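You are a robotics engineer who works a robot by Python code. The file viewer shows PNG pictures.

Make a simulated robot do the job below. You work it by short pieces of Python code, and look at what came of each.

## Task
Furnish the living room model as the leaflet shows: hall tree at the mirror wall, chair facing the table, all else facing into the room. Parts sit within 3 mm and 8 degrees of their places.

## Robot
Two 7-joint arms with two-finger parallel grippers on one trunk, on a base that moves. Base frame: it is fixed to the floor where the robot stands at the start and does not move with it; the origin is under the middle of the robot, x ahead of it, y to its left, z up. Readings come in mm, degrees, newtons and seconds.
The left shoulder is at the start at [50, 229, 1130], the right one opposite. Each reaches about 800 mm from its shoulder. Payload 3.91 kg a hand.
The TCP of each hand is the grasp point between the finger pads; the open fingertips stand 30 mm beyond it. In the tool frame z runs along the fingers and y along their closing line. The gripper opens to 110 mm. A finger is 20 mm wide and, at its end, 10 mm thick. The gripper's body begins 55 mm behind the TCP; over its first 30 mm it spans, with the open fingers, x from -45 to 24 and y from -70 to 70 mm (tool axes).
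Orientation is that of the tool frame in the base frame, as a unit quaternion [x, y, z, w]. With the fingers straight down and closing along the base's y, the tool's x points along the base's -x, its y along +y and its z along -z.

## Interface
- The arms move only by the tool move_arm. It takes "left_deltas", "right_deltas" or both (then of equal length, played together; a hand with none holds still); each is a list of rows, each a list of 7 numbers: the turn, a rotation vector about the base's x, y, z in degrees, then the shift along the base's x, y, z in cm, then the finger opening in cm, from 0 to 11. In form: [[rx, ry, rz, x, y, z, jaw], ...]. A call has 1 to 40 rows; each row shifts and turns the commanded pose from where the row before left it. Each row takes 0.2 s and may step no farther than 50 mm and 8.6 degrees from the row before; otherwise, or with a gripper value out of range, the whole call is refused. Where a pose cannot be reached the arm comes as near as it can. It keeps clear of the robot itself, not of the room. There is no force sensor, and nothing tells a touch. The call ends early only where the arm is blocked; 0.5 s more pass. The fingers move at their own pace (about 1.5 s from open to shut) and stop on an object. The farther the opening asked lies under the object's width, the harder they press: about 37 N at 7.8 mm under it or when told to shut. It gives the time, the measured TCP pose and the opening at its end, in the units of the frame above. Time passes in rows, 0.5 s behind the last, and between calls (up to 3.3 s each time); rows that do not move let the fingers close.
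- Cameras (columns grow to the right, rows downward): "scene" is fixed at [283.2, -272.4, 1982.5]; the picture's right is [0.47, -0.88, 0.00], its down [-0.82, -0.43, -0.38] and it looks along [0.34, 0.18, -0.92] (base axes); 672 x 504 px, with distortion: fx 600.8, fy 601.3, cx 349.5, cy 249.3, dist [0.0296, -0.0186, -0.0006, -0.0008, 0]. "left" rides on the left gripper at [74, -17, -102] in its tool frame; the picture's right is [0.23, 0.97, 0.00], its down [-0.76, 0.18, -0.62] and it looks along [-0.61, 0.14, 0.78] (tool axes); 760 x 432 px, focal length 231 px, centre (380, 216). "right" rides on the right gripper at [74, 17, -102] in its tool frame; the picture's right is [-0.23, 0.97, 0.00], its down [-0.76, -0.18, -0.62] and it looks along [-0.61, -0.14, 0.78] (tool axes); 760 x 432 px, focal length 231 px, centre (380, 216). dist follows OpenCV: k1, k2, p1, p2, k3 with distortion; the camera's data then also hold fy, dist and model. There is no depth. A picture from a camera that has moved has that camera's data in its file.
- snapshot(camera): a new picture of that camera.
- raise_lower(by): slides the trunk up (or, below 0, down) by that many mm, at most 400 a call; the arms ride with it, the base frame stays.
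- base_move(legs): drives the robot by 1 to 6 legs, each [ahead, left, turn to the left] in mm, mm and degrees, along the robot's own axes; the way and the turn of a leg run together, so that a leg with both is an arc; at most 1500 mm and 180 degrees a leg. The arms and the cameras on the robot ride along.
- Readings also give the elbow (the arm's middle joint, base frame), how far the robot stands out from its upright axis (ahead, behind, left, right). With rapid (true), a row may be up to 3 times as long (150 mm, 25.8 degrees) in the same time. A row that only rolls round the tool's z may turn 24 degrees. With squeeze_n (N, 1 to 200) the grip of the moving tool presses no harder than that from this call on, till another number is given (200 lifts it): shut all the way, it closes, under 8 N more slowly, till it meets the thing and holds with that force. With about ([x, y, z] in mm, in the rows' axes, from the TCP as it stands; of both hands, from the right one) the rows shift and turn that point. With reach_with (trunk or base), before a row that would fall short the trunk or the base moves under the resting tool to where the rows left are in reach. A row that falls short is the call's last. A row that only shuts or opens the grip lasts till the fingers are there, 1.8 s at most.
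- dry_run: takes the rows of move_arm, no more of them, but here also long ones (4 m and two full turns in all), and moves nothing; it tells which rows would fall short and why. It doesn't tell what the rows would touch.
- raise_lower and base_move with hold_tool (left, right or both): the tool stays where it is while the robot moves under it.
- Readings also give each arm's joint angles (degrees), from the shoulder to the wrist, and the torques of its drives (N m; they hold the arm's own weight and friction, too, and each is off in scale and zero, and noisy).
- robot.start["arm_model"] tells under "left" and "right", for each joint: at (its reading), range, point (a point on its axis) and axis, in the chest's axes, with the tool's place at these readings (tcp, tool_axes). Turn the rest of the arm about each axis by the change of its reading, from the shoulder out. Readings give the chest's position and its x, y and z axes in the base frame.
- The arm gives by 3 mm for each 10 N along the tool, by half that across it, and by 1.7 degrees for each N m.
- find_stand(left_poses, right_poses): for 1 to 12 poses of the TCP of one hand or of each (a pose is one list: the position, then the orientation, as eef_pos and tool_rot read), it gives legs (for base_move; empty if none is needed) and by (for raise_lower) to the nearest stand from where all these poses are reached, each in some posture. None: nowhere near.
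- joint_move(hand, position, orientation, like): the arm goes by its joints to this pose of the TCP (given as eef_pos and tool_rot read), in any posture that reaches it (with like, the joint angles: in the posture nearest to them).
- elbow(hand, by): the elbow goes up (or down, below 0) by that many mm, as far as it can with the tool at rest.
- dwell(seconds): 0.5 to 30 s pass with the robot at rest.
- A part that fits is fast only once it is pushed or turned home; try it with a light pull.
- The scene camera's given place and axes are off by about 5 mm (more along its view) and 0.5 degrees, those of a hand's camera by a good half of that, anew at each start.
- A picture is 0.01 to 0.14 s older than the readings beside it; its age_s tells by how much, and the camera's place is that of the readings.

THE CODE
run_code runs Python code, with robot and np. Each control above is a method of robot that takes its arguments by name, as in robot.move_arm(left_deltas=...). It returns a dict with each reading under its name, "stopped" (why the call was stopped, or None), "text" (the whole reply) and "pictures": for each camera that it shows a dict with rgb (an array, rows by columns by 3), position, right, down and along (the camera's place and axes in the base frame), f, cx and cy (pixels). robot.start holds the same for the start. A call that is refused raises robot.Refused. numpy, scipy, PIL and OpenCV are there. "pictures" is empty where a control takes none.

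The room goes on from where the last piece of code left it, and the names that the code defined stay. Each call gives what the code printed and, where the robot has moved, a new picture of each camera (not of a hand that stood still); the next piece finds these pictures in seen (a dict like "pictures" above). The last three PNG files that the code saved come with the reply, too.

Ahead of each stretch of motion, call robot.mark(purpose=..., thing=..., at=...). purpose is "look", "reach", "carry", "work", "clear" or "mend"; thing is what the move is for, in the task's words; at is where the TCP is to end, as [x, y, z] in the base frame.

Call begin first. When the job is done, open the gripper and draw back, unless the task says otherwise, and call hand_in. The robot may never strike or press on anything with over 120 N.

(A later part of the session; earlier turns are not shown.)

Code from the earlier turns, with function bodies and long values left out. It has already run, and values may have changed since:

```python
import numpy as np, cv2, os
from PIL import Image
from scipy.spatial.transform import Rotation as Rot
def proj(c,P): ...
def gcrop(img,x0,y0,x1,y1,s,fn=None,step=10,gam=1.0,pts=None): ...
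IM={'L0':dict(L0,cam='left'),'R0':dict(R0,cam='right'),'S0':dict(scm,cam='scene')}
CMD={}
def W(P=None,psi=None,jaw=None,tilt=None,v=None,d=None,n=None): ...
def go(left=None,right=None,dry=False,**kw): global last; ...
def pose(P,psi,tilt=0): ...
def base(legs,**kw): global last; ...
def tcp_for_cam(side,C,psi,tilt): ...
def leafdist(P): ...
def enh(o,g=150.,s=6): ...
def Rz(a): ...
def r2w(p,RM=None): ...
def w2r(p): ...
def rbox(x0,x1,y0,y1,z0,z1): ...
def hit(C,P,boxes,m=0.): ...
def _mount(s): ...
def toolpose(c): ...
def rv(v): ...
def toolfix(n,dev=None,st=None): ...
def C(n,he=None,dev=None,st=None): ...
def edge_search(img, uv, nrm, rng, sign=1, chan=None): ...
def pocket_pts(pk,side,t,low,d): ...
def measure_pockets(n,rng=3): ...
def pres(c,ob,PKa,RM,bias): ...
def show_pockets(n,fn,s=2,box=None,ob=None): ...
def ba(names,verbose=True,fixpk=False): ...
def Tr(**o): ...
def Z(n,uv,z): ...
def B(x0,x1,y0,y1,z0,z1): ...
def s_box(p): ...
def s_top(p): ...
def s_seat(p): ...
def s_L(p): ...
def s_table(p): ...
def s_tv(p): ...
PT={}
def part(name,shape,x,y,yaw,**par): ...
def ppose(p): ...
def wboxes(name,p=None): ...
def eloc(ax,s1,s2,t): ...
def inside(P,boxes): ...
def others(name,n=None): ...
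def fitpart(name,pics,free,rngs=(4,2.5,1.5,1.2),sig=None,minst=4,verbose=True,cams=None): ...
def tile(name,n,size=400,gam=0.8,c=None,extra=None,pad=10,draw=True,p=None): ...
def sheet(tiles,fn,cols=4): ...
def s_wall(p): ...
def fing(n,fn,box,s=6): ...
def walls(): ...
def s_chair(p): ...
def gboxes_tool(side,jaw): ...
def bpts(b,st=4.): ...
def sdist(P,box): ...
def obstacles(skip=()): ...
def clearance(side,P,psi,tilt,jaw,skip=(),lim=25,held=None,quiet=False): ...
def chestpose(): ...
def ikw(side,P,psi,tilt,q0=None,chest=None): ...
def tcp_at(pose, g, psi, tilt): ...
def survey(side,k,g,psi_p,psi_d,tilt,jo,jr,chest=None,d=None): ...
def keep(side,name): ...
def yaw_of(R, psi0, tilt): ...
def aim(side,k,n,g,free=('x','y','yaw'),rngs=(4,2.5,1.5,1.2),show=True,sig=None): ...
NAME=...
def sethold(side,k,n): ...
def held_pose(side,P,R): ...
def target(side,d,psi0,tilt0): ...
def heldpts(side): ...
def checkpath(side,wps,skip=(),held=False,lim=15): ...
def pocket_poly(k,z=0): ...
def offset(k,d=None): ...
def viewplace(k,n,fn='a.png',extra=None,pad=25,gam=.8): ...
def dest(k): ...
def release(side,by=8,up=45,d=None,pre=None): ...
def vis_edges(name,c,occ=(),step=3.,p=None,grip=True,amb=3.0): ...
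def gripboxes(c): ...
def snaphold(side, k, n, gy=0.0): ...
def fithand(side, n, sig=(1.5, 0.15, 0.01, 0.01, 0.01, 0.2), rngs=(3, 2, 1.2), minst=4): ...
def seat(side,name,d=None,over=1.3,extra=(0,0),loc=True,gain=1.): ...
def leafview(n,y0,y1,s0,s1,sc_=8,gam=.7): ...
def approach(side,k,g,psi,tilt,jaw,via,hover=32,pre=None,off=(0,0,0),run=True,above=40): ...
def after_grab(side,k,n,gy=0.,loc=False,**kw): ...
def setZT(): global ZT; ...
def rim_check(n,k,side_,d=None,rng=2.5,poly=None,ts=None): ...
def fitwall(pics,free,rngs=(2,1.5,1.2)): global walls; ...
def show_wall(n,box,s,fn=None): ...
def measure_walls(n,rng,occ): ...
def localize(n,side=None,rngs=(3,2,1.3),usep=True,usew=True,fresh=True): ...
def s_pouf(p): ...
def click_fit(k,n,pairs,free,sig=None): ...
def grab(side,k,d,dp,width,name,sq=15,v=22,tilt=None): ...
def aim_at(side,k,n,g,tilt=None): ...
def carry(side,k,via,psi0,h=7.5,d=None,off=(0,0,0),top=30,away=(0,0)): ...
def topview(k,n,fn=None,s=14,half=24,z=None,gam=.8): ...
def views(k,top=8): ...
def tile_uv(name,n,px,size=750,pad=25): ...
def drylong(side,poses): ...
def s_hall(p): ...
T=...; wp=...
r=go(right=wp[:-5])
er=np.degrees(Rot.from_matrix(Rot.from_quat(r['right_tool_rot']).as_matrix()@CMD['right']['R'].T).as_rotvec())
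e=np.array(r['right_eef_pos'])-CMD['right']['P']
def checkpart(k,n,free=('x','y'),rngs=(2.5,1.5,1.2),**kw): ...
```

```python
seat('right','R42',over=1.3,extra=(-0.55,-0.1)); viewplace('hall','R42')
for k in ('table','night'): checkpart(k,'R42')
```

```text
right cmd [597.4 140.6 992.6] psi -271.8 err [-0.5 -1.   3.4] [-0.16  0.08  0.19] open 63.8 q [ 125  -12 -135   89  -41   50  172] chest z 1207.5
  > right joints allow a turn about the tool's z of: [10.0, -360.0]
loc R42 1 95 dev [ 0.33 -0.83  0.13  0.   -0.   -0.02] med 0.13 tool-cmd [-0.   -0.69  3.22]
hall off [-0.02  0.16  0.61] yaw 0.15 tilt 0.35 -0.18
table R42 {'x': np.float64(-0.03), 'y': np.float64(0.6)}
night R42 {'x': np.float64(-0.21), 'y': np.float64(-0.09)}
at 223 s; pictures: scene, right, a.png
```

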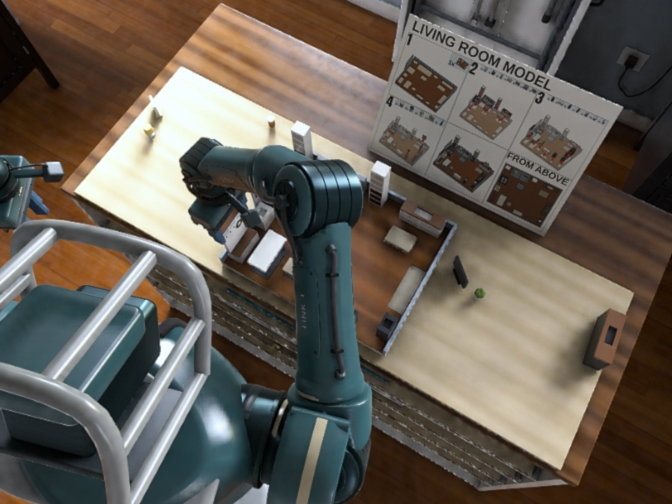

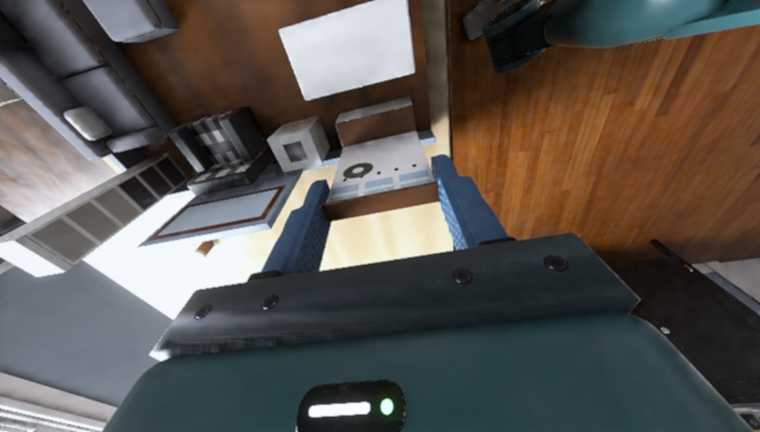

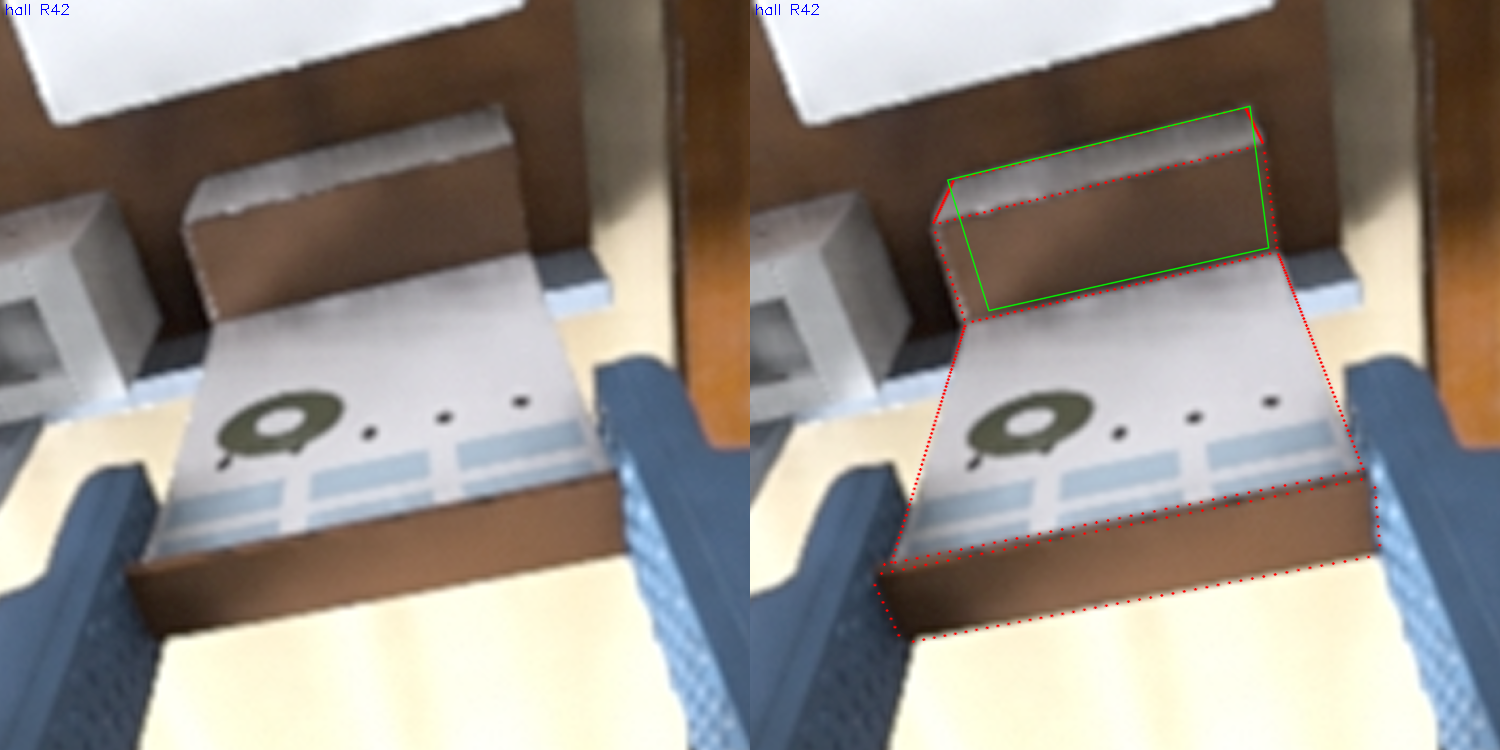

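```python
wr=release('right',by=10,up=48);PT['hall']['p'].update(dest('hall'));go(right=wr)
g=(0,0,35)
wp,T=approach('right','sideD',g,-177.1,7,47,[W((606,100,1060),psi=-265,jaw=70),W((690,-250,1060),psi=-215,jaw=55,tilt=3)],hover=34,off=(0.3,0.3,1.),above=32)
robot.mark(purpose='reach',thing=NAME['sideD'],at=[float(x) for x in T]);go(right=wp);keep('right','R43');localize('R43')
d,dp=aim('right','sideD','R43',g,free=('x','y','yaw','H'),sig=dict(x=2,y=2,yaw=2,H=.7))
```

```text
right cmd [ 597.4  140.6 1040.6] psi -271.8 err [ 0.8 -0.6  3.5] [0.   0.08 0.03] open 73.6 q [ 130   -9 -131   89  -38   55  171] chest z 1207.4
  > right joints allow a turn about the tool's z of: [10.0, -360.0]
grasp at [ 755.5 -561.3  918.6]
   clear []
path 20 rows [('sideD', (9.6, 'tip-', 20))]
20 rows every row is in reach
right cmd [ 755.5 -561.3  952.6] psi -177.1 err [ 0.1 -0.9  2.1] [-0.05 -0.12 -0.03] open 47.1 q [  99   72 -121   50  -75   82  -14] chest z 1207.3
  > right joints allow a turn about the tool's z of: [180.0, -150.0]
loc R43 0 36 dev [ 0.01  0.19  0.4   0.03 -0.   -0.  ] med 0.15 tool-cmd [ 0.85 -1.05  2.95]
sideD x=753.4(0.09) y=-561.5(0.07) yaw=-87.7(0.09) H=60.0(0.22) n 124 med 0.14
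tool [ 756.3 -562.4  955.5] -177.19 -> shift [  0.7   1.  -35.9] dpsi -0.47  tool-cmd [ 0.8 -1.1  2.9]
at 228 s; pictures: scene, right, a.png
```

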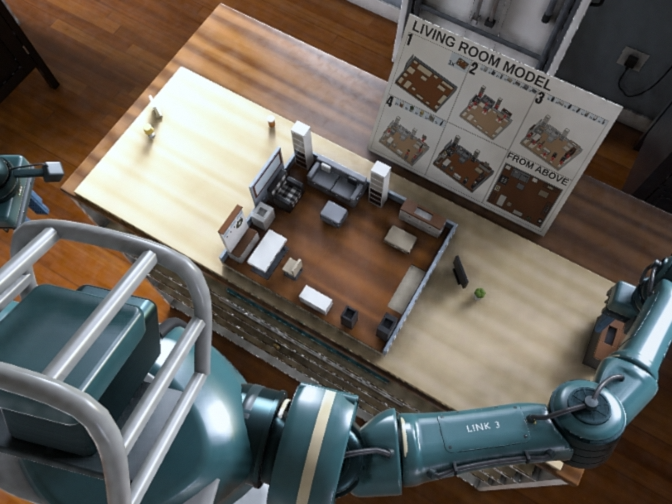

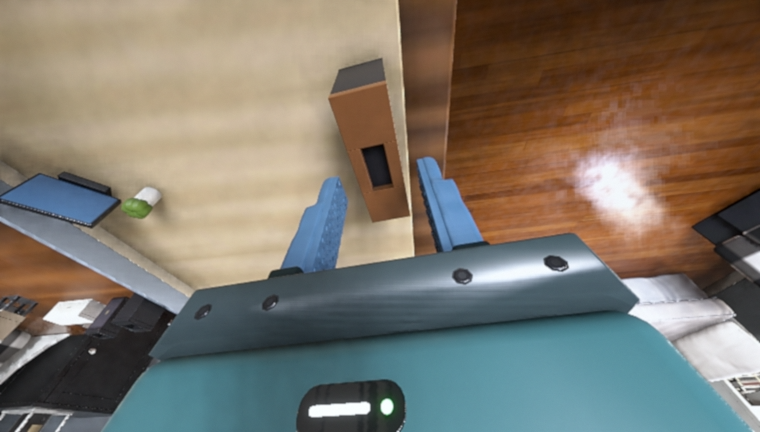

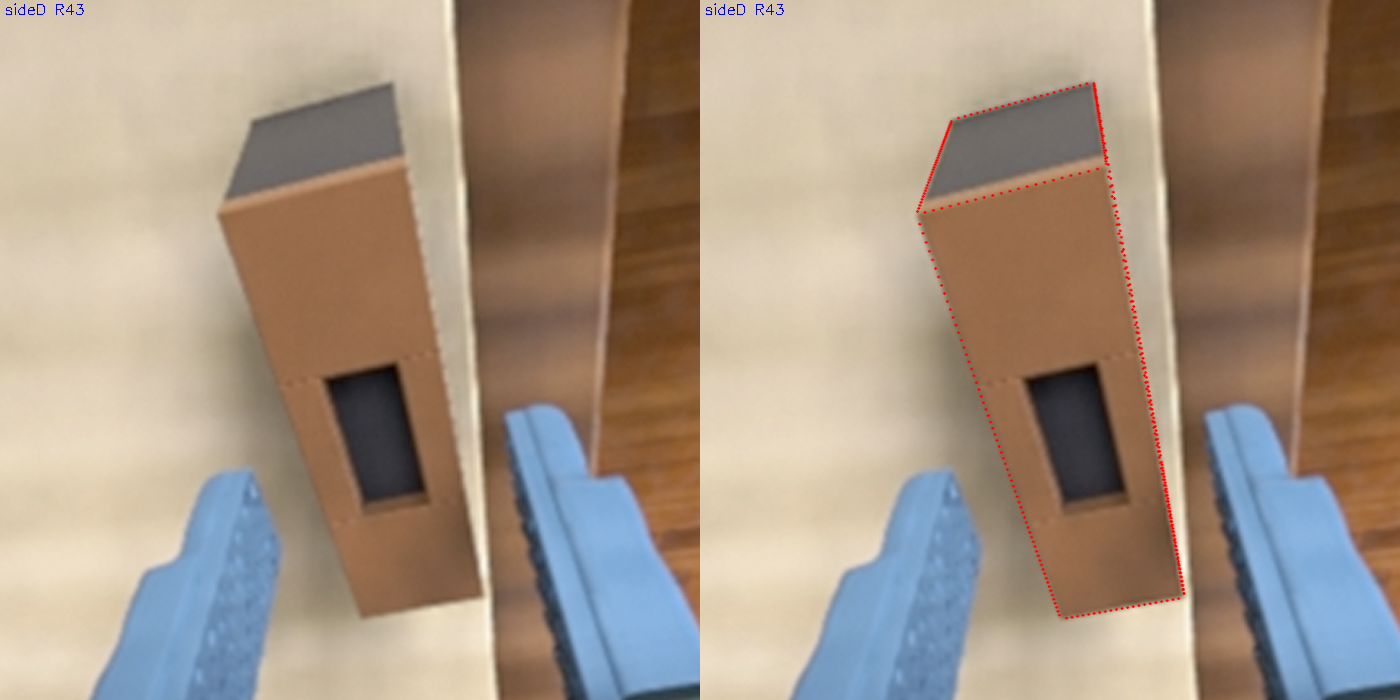

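```python
grab('right','sideD',d+[0,0,1],dp,31.8,'R44',sq=18)
after_grab('right','sideD','R44',loc=True)
sheet([topview('sideD','R44',s=12,half=28,gam=.6)],'c.png',1)
```

```text
right cmd [ 756.2 -560.3  917.6] psi -177.6 err [ 0.7 -0.1  1.6] [-0.05 -0.12  0.44] open 31.7 q [  93   70 -121   47  -71   77  -15] chest z 1207.3
  > right joints allow a turn about the tool's z of: [190.0, -150.0]
loc R44 0 6 dev [ 0.    0.07  0.13  0.01  0.   -0.  ] med 0.14 tool-cmd [0.43 0.34 2.35]
in hand [ 4.49  0.   65.1 ] part axes in tool [-123.7 -123.7    7.3]
hand fit [ 0.42 -0.04  0.    0.   -0.   -0.17] n 139 med 0.14
in hand [ 4.91 -0.05 65.05] part axes in tool [-123.5 -123.9    7.3]
at 231 s; pictures: scene, right, a.png, c.png
```

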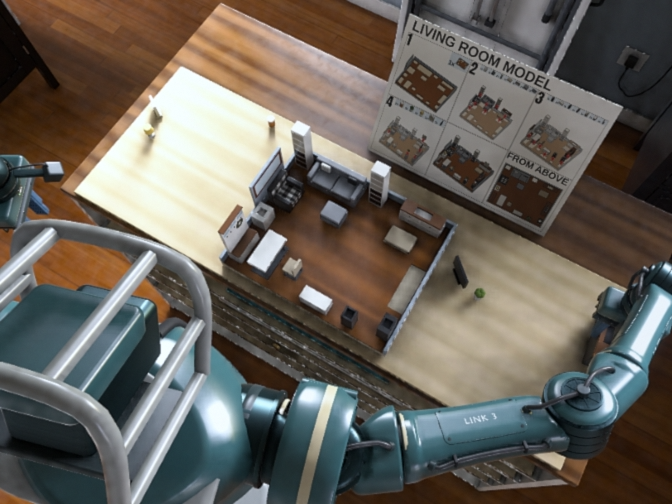

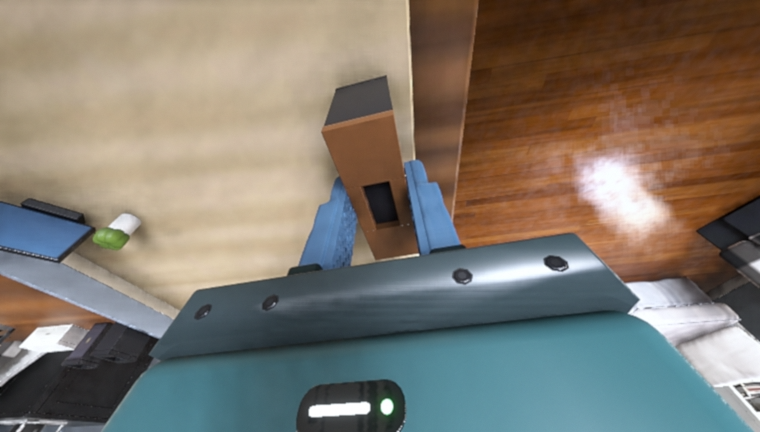

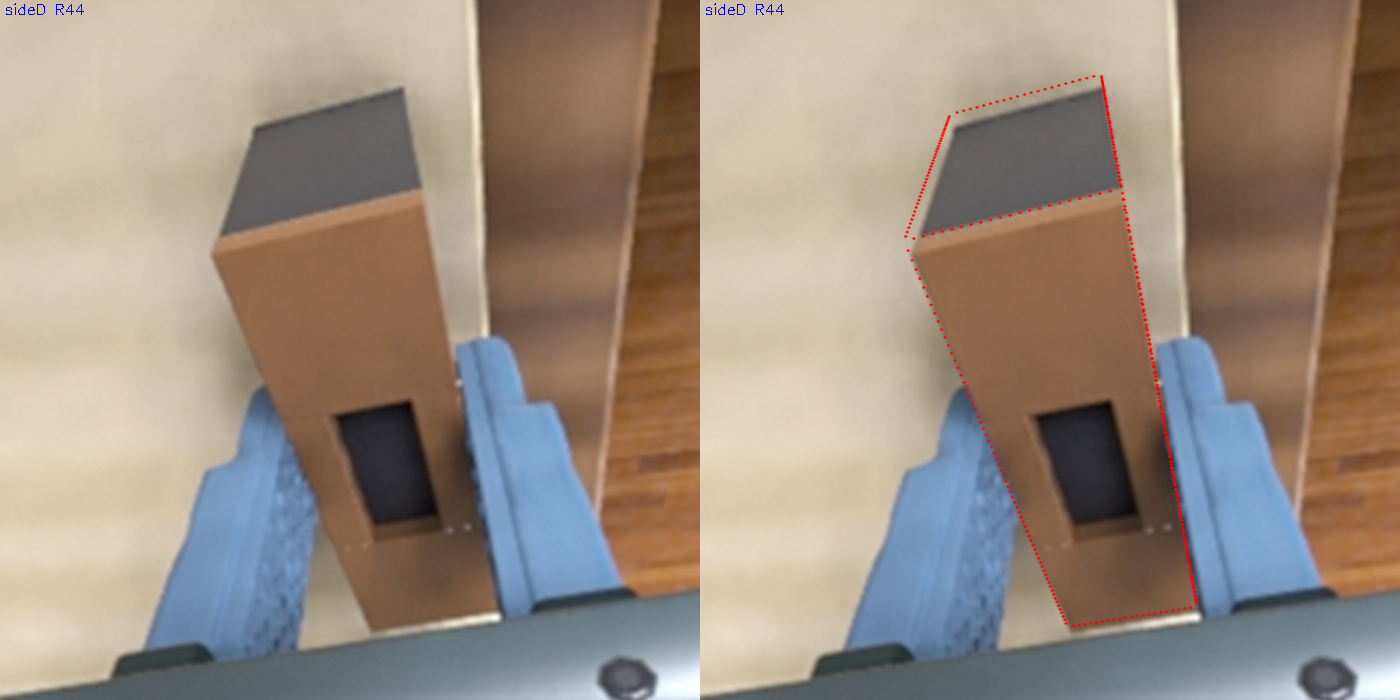

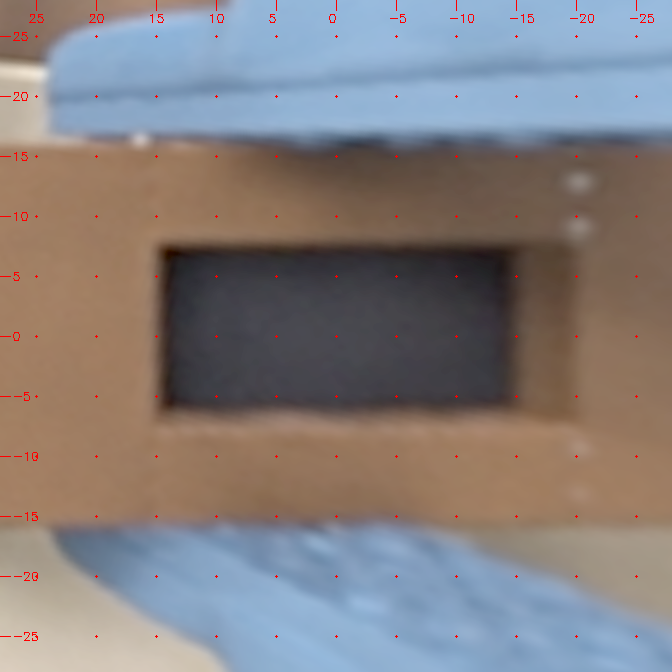

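```python
p=PT['sideD']['p'];o,R=ppose(p);dd=R@np.array([0,-2.6,0]);p['x']+=dd[0];p['y']+=dd[1];sethold('right','sideD','R44')
fithand('right','R44',sig=(1.5,.2,.5,.05,.05,.3),rngs=(2,1.5,1.2))
print(p, IM['R43'].keys(),IM['R43'].get('age_s'))
sheet([tile('sideD','R44',700,pad=25),topview('sideD','R44',s=12.5,half=28,gam=.6)],'a.png',2)
```

```text
in hand [ 2.33 -0.06 65.36] part axes in tool [-123.5 -123.9    7.3]
hand fit [ 0.23 -0.05 -0.2   0.   -0.01 -0.12] n 180 med 0.16
in hand [ 2.57 -0.12 65.54] part axes in tool [-123.4 -124.     7.3]
{'x': np.float64(751.4123332888798), 'y': np.float64(-560.1914459767813), 'z': np.float64(854.6200996568355), 'yaw': np.float64(-87.42322677571057), 'rx': np.float64(-0.008186758634931143), 'ry': np.float64(0.004981472976794383), 'D': 31.826407466531727, 'W': 99.30159134808112, 'H': 59.980936540149244, 'rd': 16.0, 'rw': 36.0} dict_keys(['position', 'right', 'down', 'along', 'f', 'cx', 'cy', 'age_s', 'rgb', 'cam', 'tcp', 'quat', 'cmdP', 'cmdR', 'open', 'q', 'state', 'tp']) 0.117
at 231 s; pictures: a.png
```

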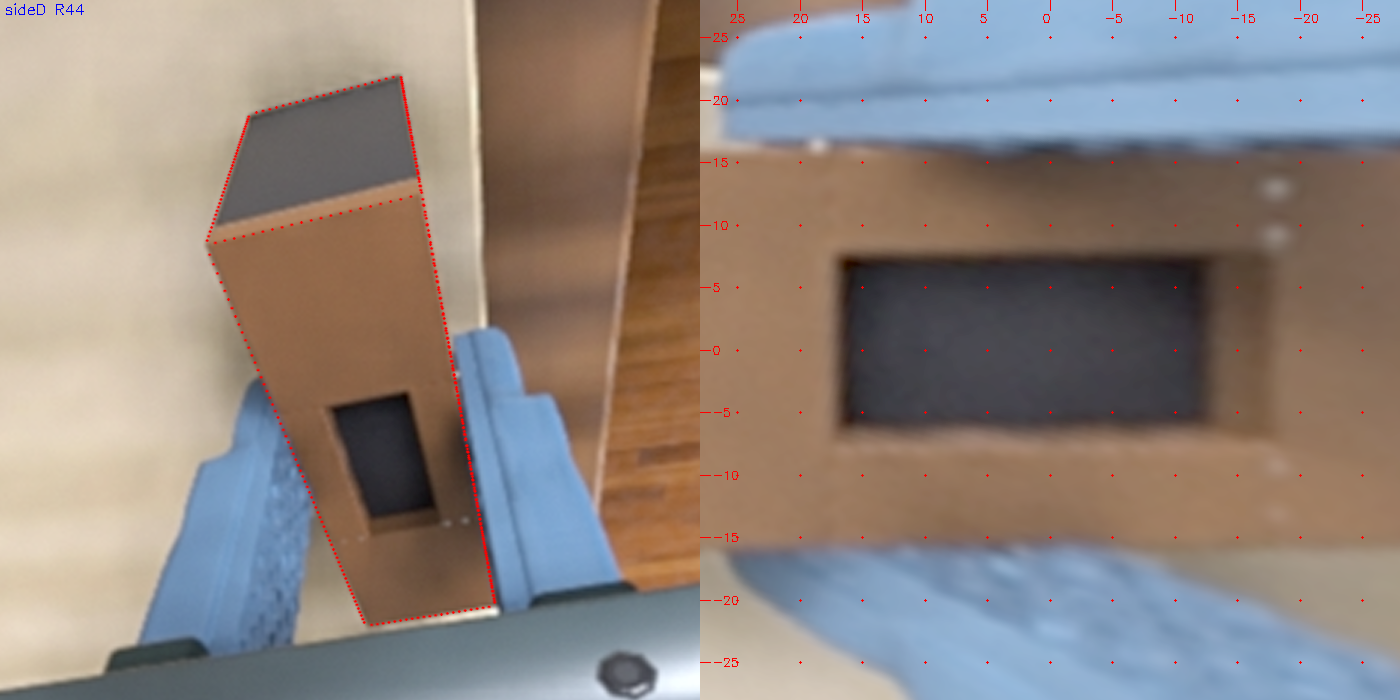

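```python
PT['sideD']['p'].update(rd=15.3,rw=35.2)
wp,T=carry('right','sideD',[W(d=(0,0,12),v=12),W((750,-552,965),psi=-171,v=40),W((725,-460,1000),psi=-128),W((690,-300,1010),psi=-58),W((673,-195,1005),psi='end')],-1.9,off=(0.3,0.3,1.5),top=30,away=(0,4))
robot.mark(purpose='carry',thing=NAME['sideD'],at=[float(x) for x in T]); go(right=wp); keep('right','R45'); localize('R45','right'); offset('sideD'); viewplace('sideD','R45')
```

```text
target [ 667.4 -194.4  932.6] -1.6 6.84
path 30 rows [('floor', (2.0, 'held', 30)), ('mat', (3.3, 'held', 1)), ('wall1', (3.8, 'held', 27))]
30 rows every row is in reach
right cmd [ 667.4 -194.4  940.1] psi -1.6 err [-0.1 -1.6  1.1] [-0.02  0.08  0.12] open 31.7 q [ 102   64 -120  121 -102   69 -106] chest z 1208.9
  > right joints allow a turn about the tool's z of: [280.0, -60.0]
loc R45 7 15 dev [ 0.52 -0.02  0.07 -0.   -0.01 -0.  ] med 0.04 tool-cmd [ 0.49 -1.4   1.11]
sideD off [ 0.14 -1.73  7.11] yaw 0.09 tilt 0.04 0.12
at 237 s; pictures: scene, right, a.png
```

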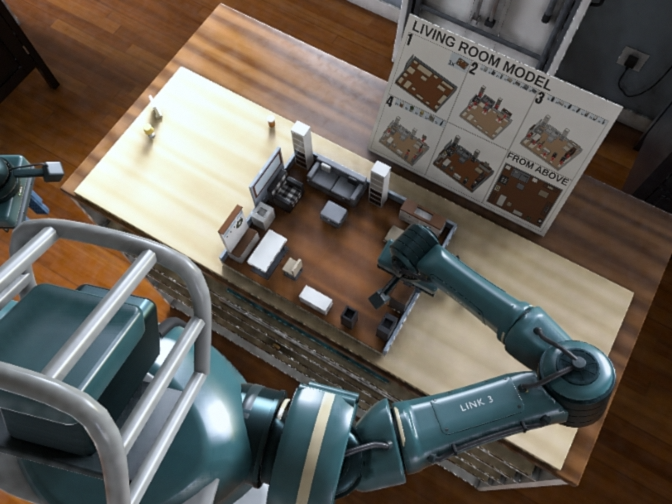

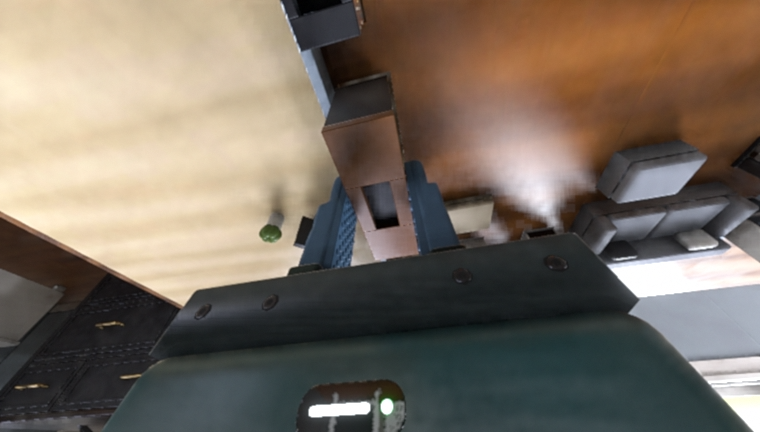

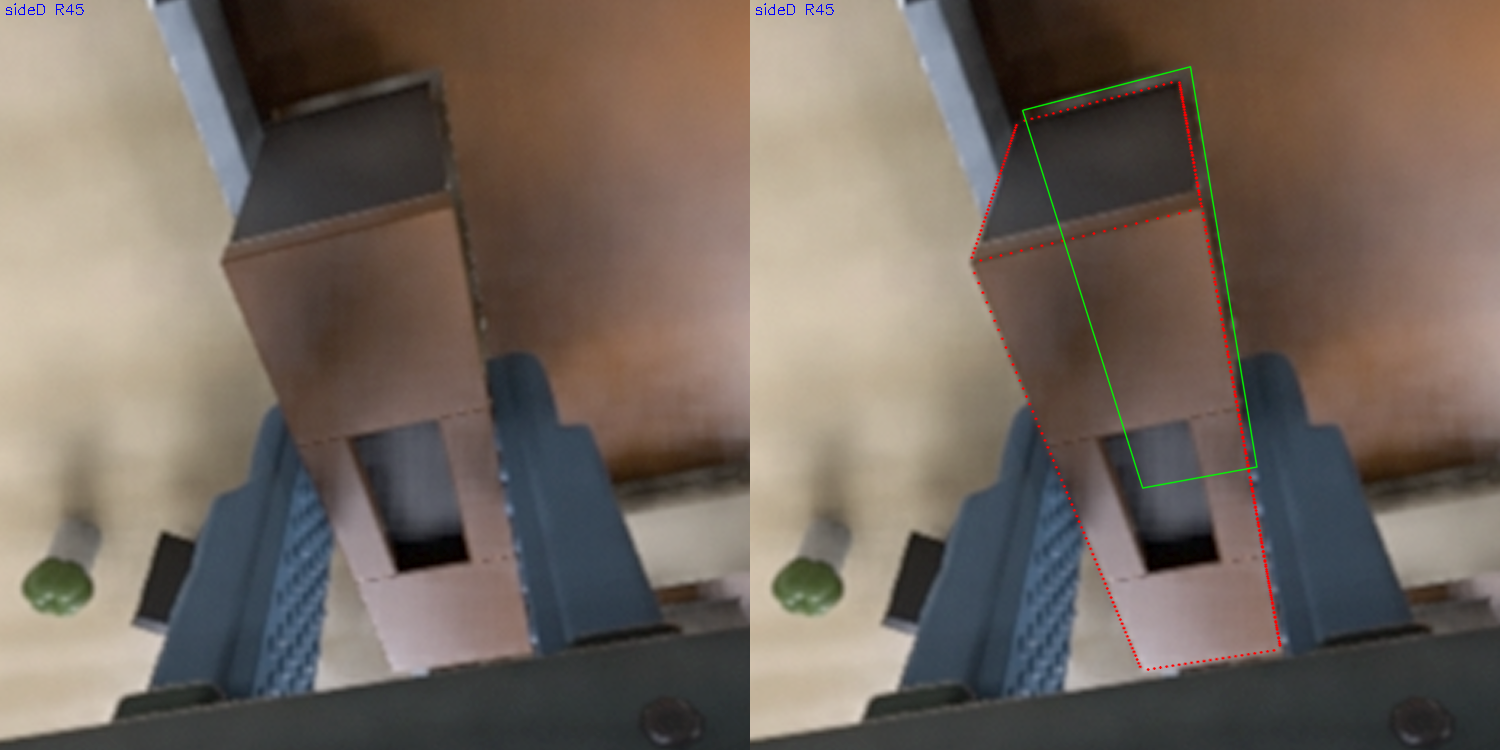

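```python
def zoomplace(k,n,box,s=12,gam=.55,poly=None,fn='a.png'):
    c=C(n);x0,y0,x1,y1=box;im=gcrop(c['rgb'],x0,y0,x1,y1,s,None,10,gam);im2=im.copy()
    f=lambda uv:np.round(((uv-[x0,y0]+.5)*s-.5)*16).astype(np.int32)
    cv2.polylines(im2,[f(proj(c,pocket_poly(k) if poly is None else poly))],True,(0,255,0),1,cv2.LINE_AA,4)
    for q in f(vis_edges(k,c,[],step=1.5,grip=False)[:,4:6]): cv2.circle(im2,tuple(q.tolist()),16,(255,0,0),-1,cv2.LINE_AA,4)
    Image.fromarray(np.hstack([im,im2])).save(fn)
zoomplace('sideD','R45',(325,60,415,165),8)
rim_check('R45','sideD',(0,1),ts=np.linspace(-.9,-.3,15));rim_check('R45','sideD',(-1,0))
```

```text
mm out  [-3.3 -2.9 -2.6 -2.3 -2.  -1.6 -1.3 -1.  -0.7 -0.3  0.   0.3  0.7  1.   1.3  1.6  2.   2.3  2.6  2.9  3.3]
[[62 62 61 58 53 49 45 45 48 54 60 64 68 70 71 71 71 71 72 72 72]
 [37 37 37 35 32 28 26 26 28 31 33 35 35 35 34 34 34 34 34 34 34]]
mm out  [-2.7 -2.4 -2.1 -1.9 -1.6 -1.3 -1.1 -0.8 -0.5 -0.3  0.   0.3  0.5  0.8  1.1  1.3  1.6  1.9  2.1  2.4  2.7]
[[19 20 24 31 40 47 52 53 53 50 44 38 32 29 29 30 31 32 33 34 35]
 [13 13 17 23 31 37 41 42 40 36 29 22 15 10  8  8  8  9  9 10 11]]
at 237 s; pictures: a.png
```

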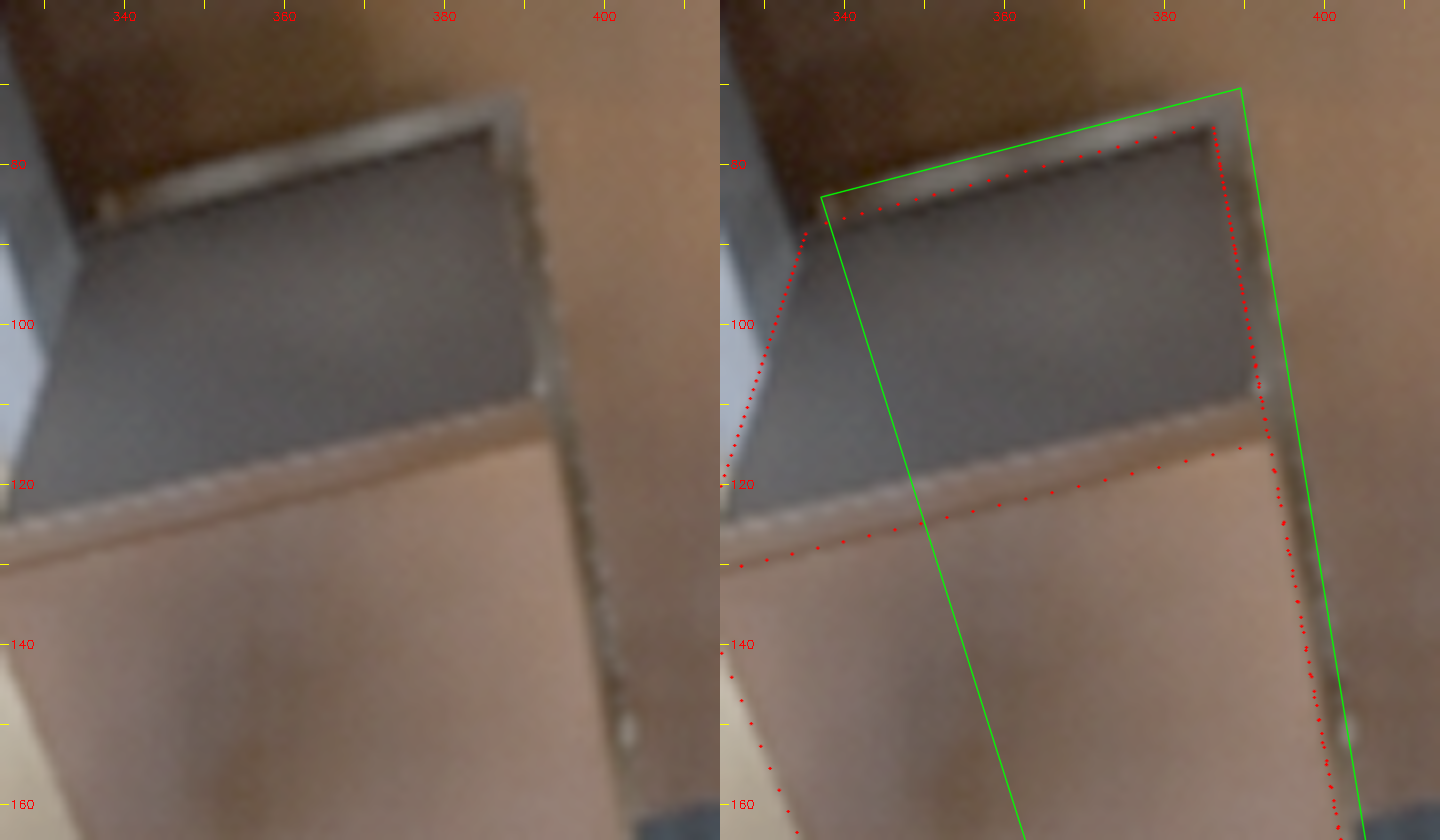

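```python
seat('right','R46',over=1.3,gain=.9); zoomplace('sideD','R46',(325,60,415,165),8)
```

```text
right cmd [ 667.2 -192.9  931.7] psi -1.6 err [-1.  -1.   2.2] [-0.02  0.08  0.12] open 31.7 q [ 101   63 -121  120 -103   68 -105] chest z 1209.0
  > right joints allow a turn about the tool's z of: [280.0, -70.0]
loc R46 0 16 dev [-0.   -0.08  0.03 -0.    0.    0.  ] med 0.05 tool-cmd [-0.04 -0.77  2.5 ]
sideD off [-0.58  0.46  0.08] yaw 0.09 tilt 0.09 0.11
at 238 s; pictures: scene, right, a.png
```

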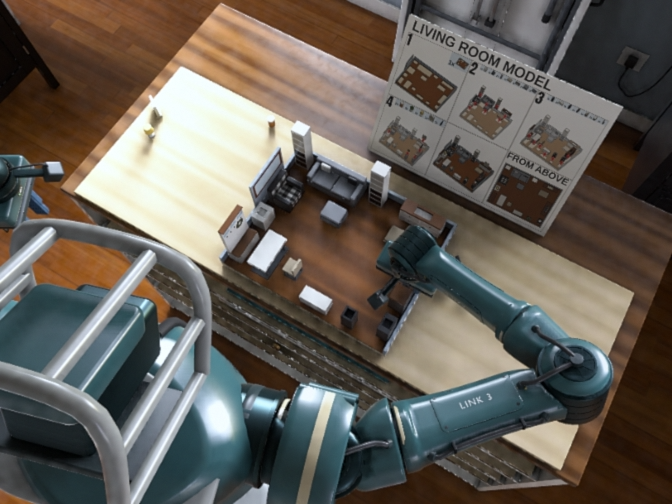

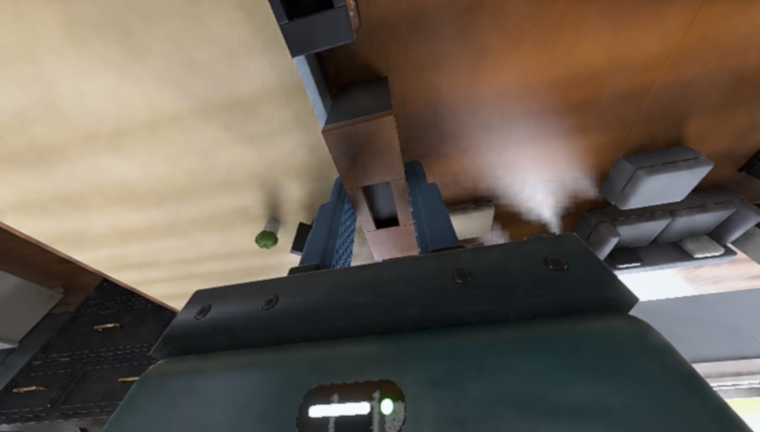

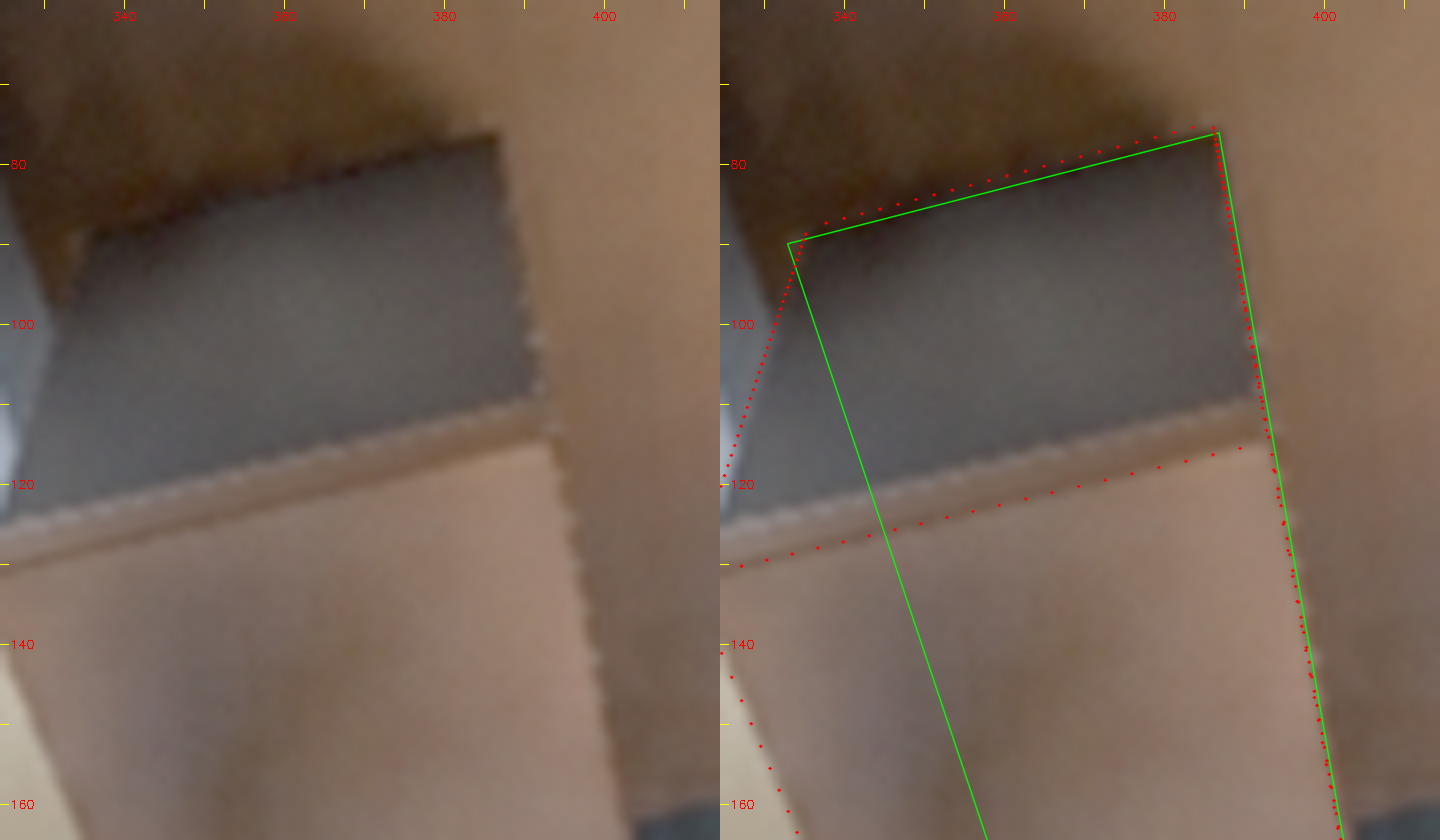

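```python
for k in ('tv','plant'): print(k,[(float(a),b) for a,b,c in views(k,24)])
sheet([tile('plant',n,370,pad=8,draw=False) for n in ('R18','R39','R40','R43','R44','R45','L21','L19','R15','R31','R35','R19')],'a.png',4)
sheet([tile('tv',n,370,pad=8,draw=dr,gam=.55) for dr in (False,True) for n in ('R39','R40','R43','L21')]+[tile('tv',n,370,pad=8,draw=False,gam=.55) for n in ('L19','R15','R31','R18')],'b.png',4)
```

```text
tv [(1.4, 'L21'), (1.37, 'L20'), (1.33, 'L19'), (1.22, 'R44'), (1.16, 'R40'), (1.12, 'R15'), (1.12, 'R14'), (1.12, 'L22'), (1.11, 'R31'), (1.11, 'R16'), (1.1, 'R13'), (1.1, 'R12'), (1.08, 'R43'), (1.08, 'R30'), (1.08, 'R11'), (1.02, 'R39'), (0.98, 'R46'), (0.96, 'R45'), (0.96, 'R17'), (0.92, 'R8'), (0.84, 'R9'), (0.84, 'R6'), (0.84, 'R32'), (0.84, 'L34')]
plant [(1.71, 'R18'), (1.25, 'L21'), (1.22, 'L20'), (1.19, 'L19'), (1.15, 'R44'), (1.12, 'R15'), (1.12, 'R14'), (1.11, 'R16'), (1.1, 'R13'), (1.1, 'R12'), (1.08, 'R11'), (1.07, 'R31'), (1.06, 'R40'), (1.05, 'R30'), (1.02, 'R43'), (1.02, 'R33'), (1.02, 'L22'), (1.01, 'R7'), (0.99, 'R46'), (0.97, 'R45'), (0.96, 'R17'), (0.94, 'R39'), (0.9, 'R8'), (0.89, 'L34')]
at 238 s; pictures: a.png, b.png
```

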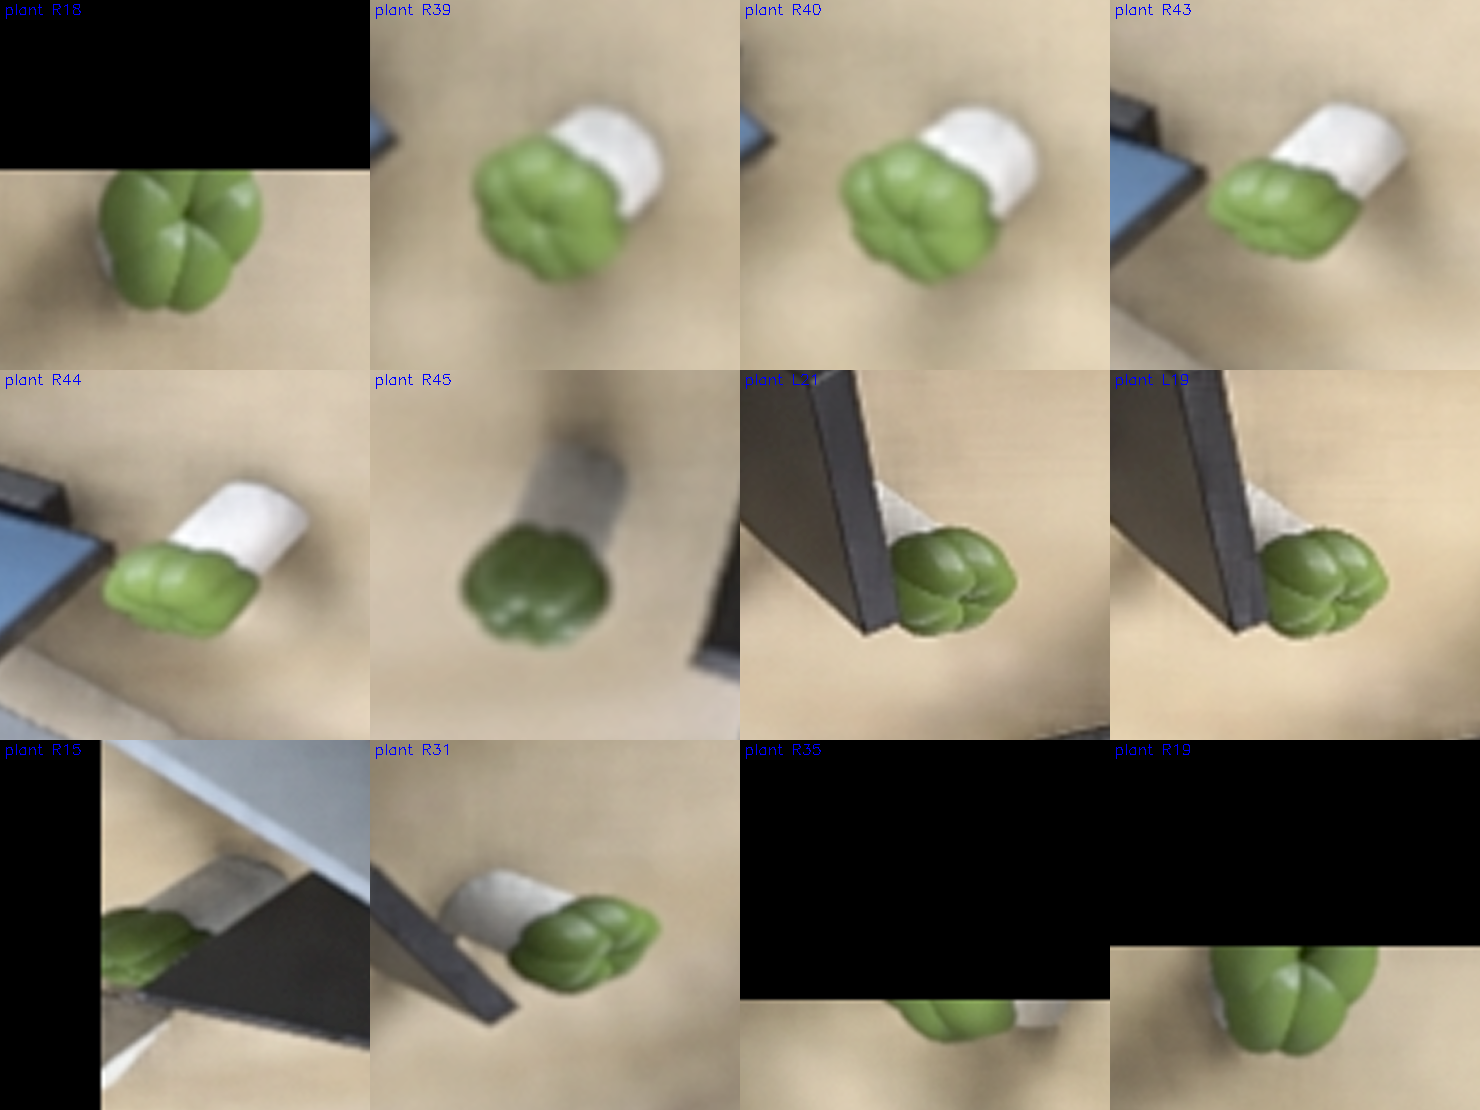

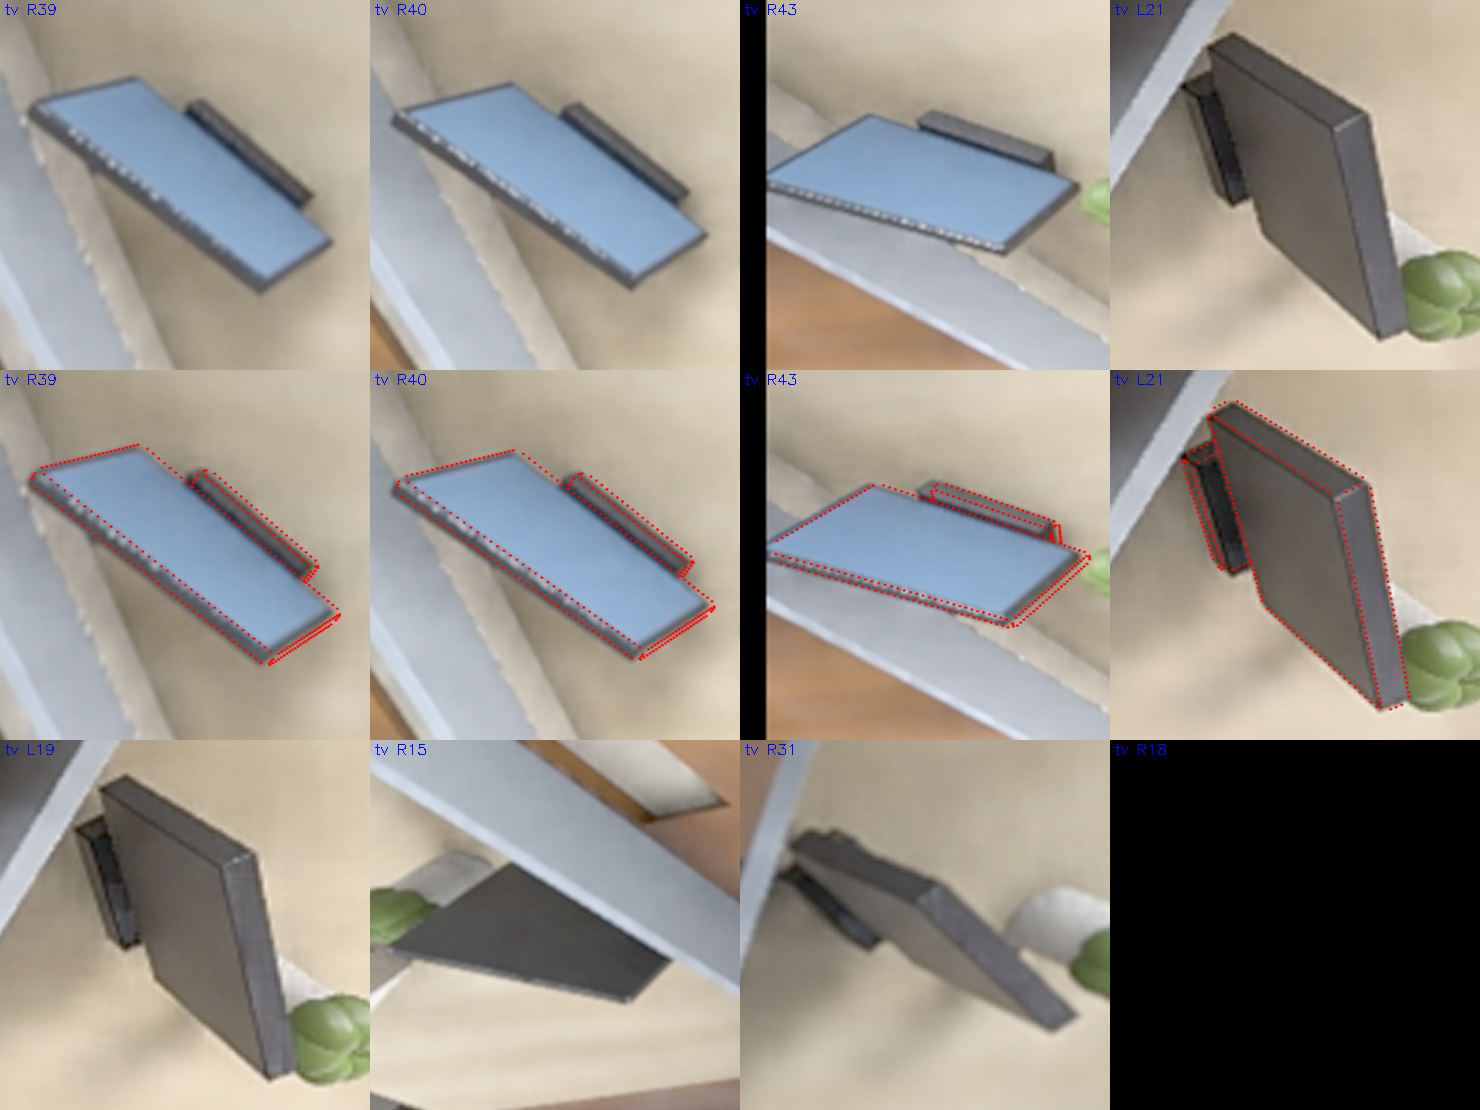

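```python
fitpart('tv',['R39','R40','R43','L21','L19','R31'],['x','y','yaw','D','W','hb','o','t','W2','h0','H'],sig=dict(D=.5,W=.7,o=.5,t=.7),rngs=(2.5,1.5,1.2))
sheet([tile('tv',n,370,pad=8,gam=.55) for n in ('R39','R40','R43','L21','L19','R31','R44','R15')],'b.png',4)
```

```text
tv x=750.6(0.11) y=-271.9(0.12) yaw=-45.5(0.12) D=13.0(0.18) W=33.4(0.46) hb=6.7(0.34) o=0.3(0.09) t=5.5(0.11) W2=57.2(0.31) h0=7.5(0.20) H=42.8(0.09) n 592 med 0.21
at 238 s; pictures: b.png
```

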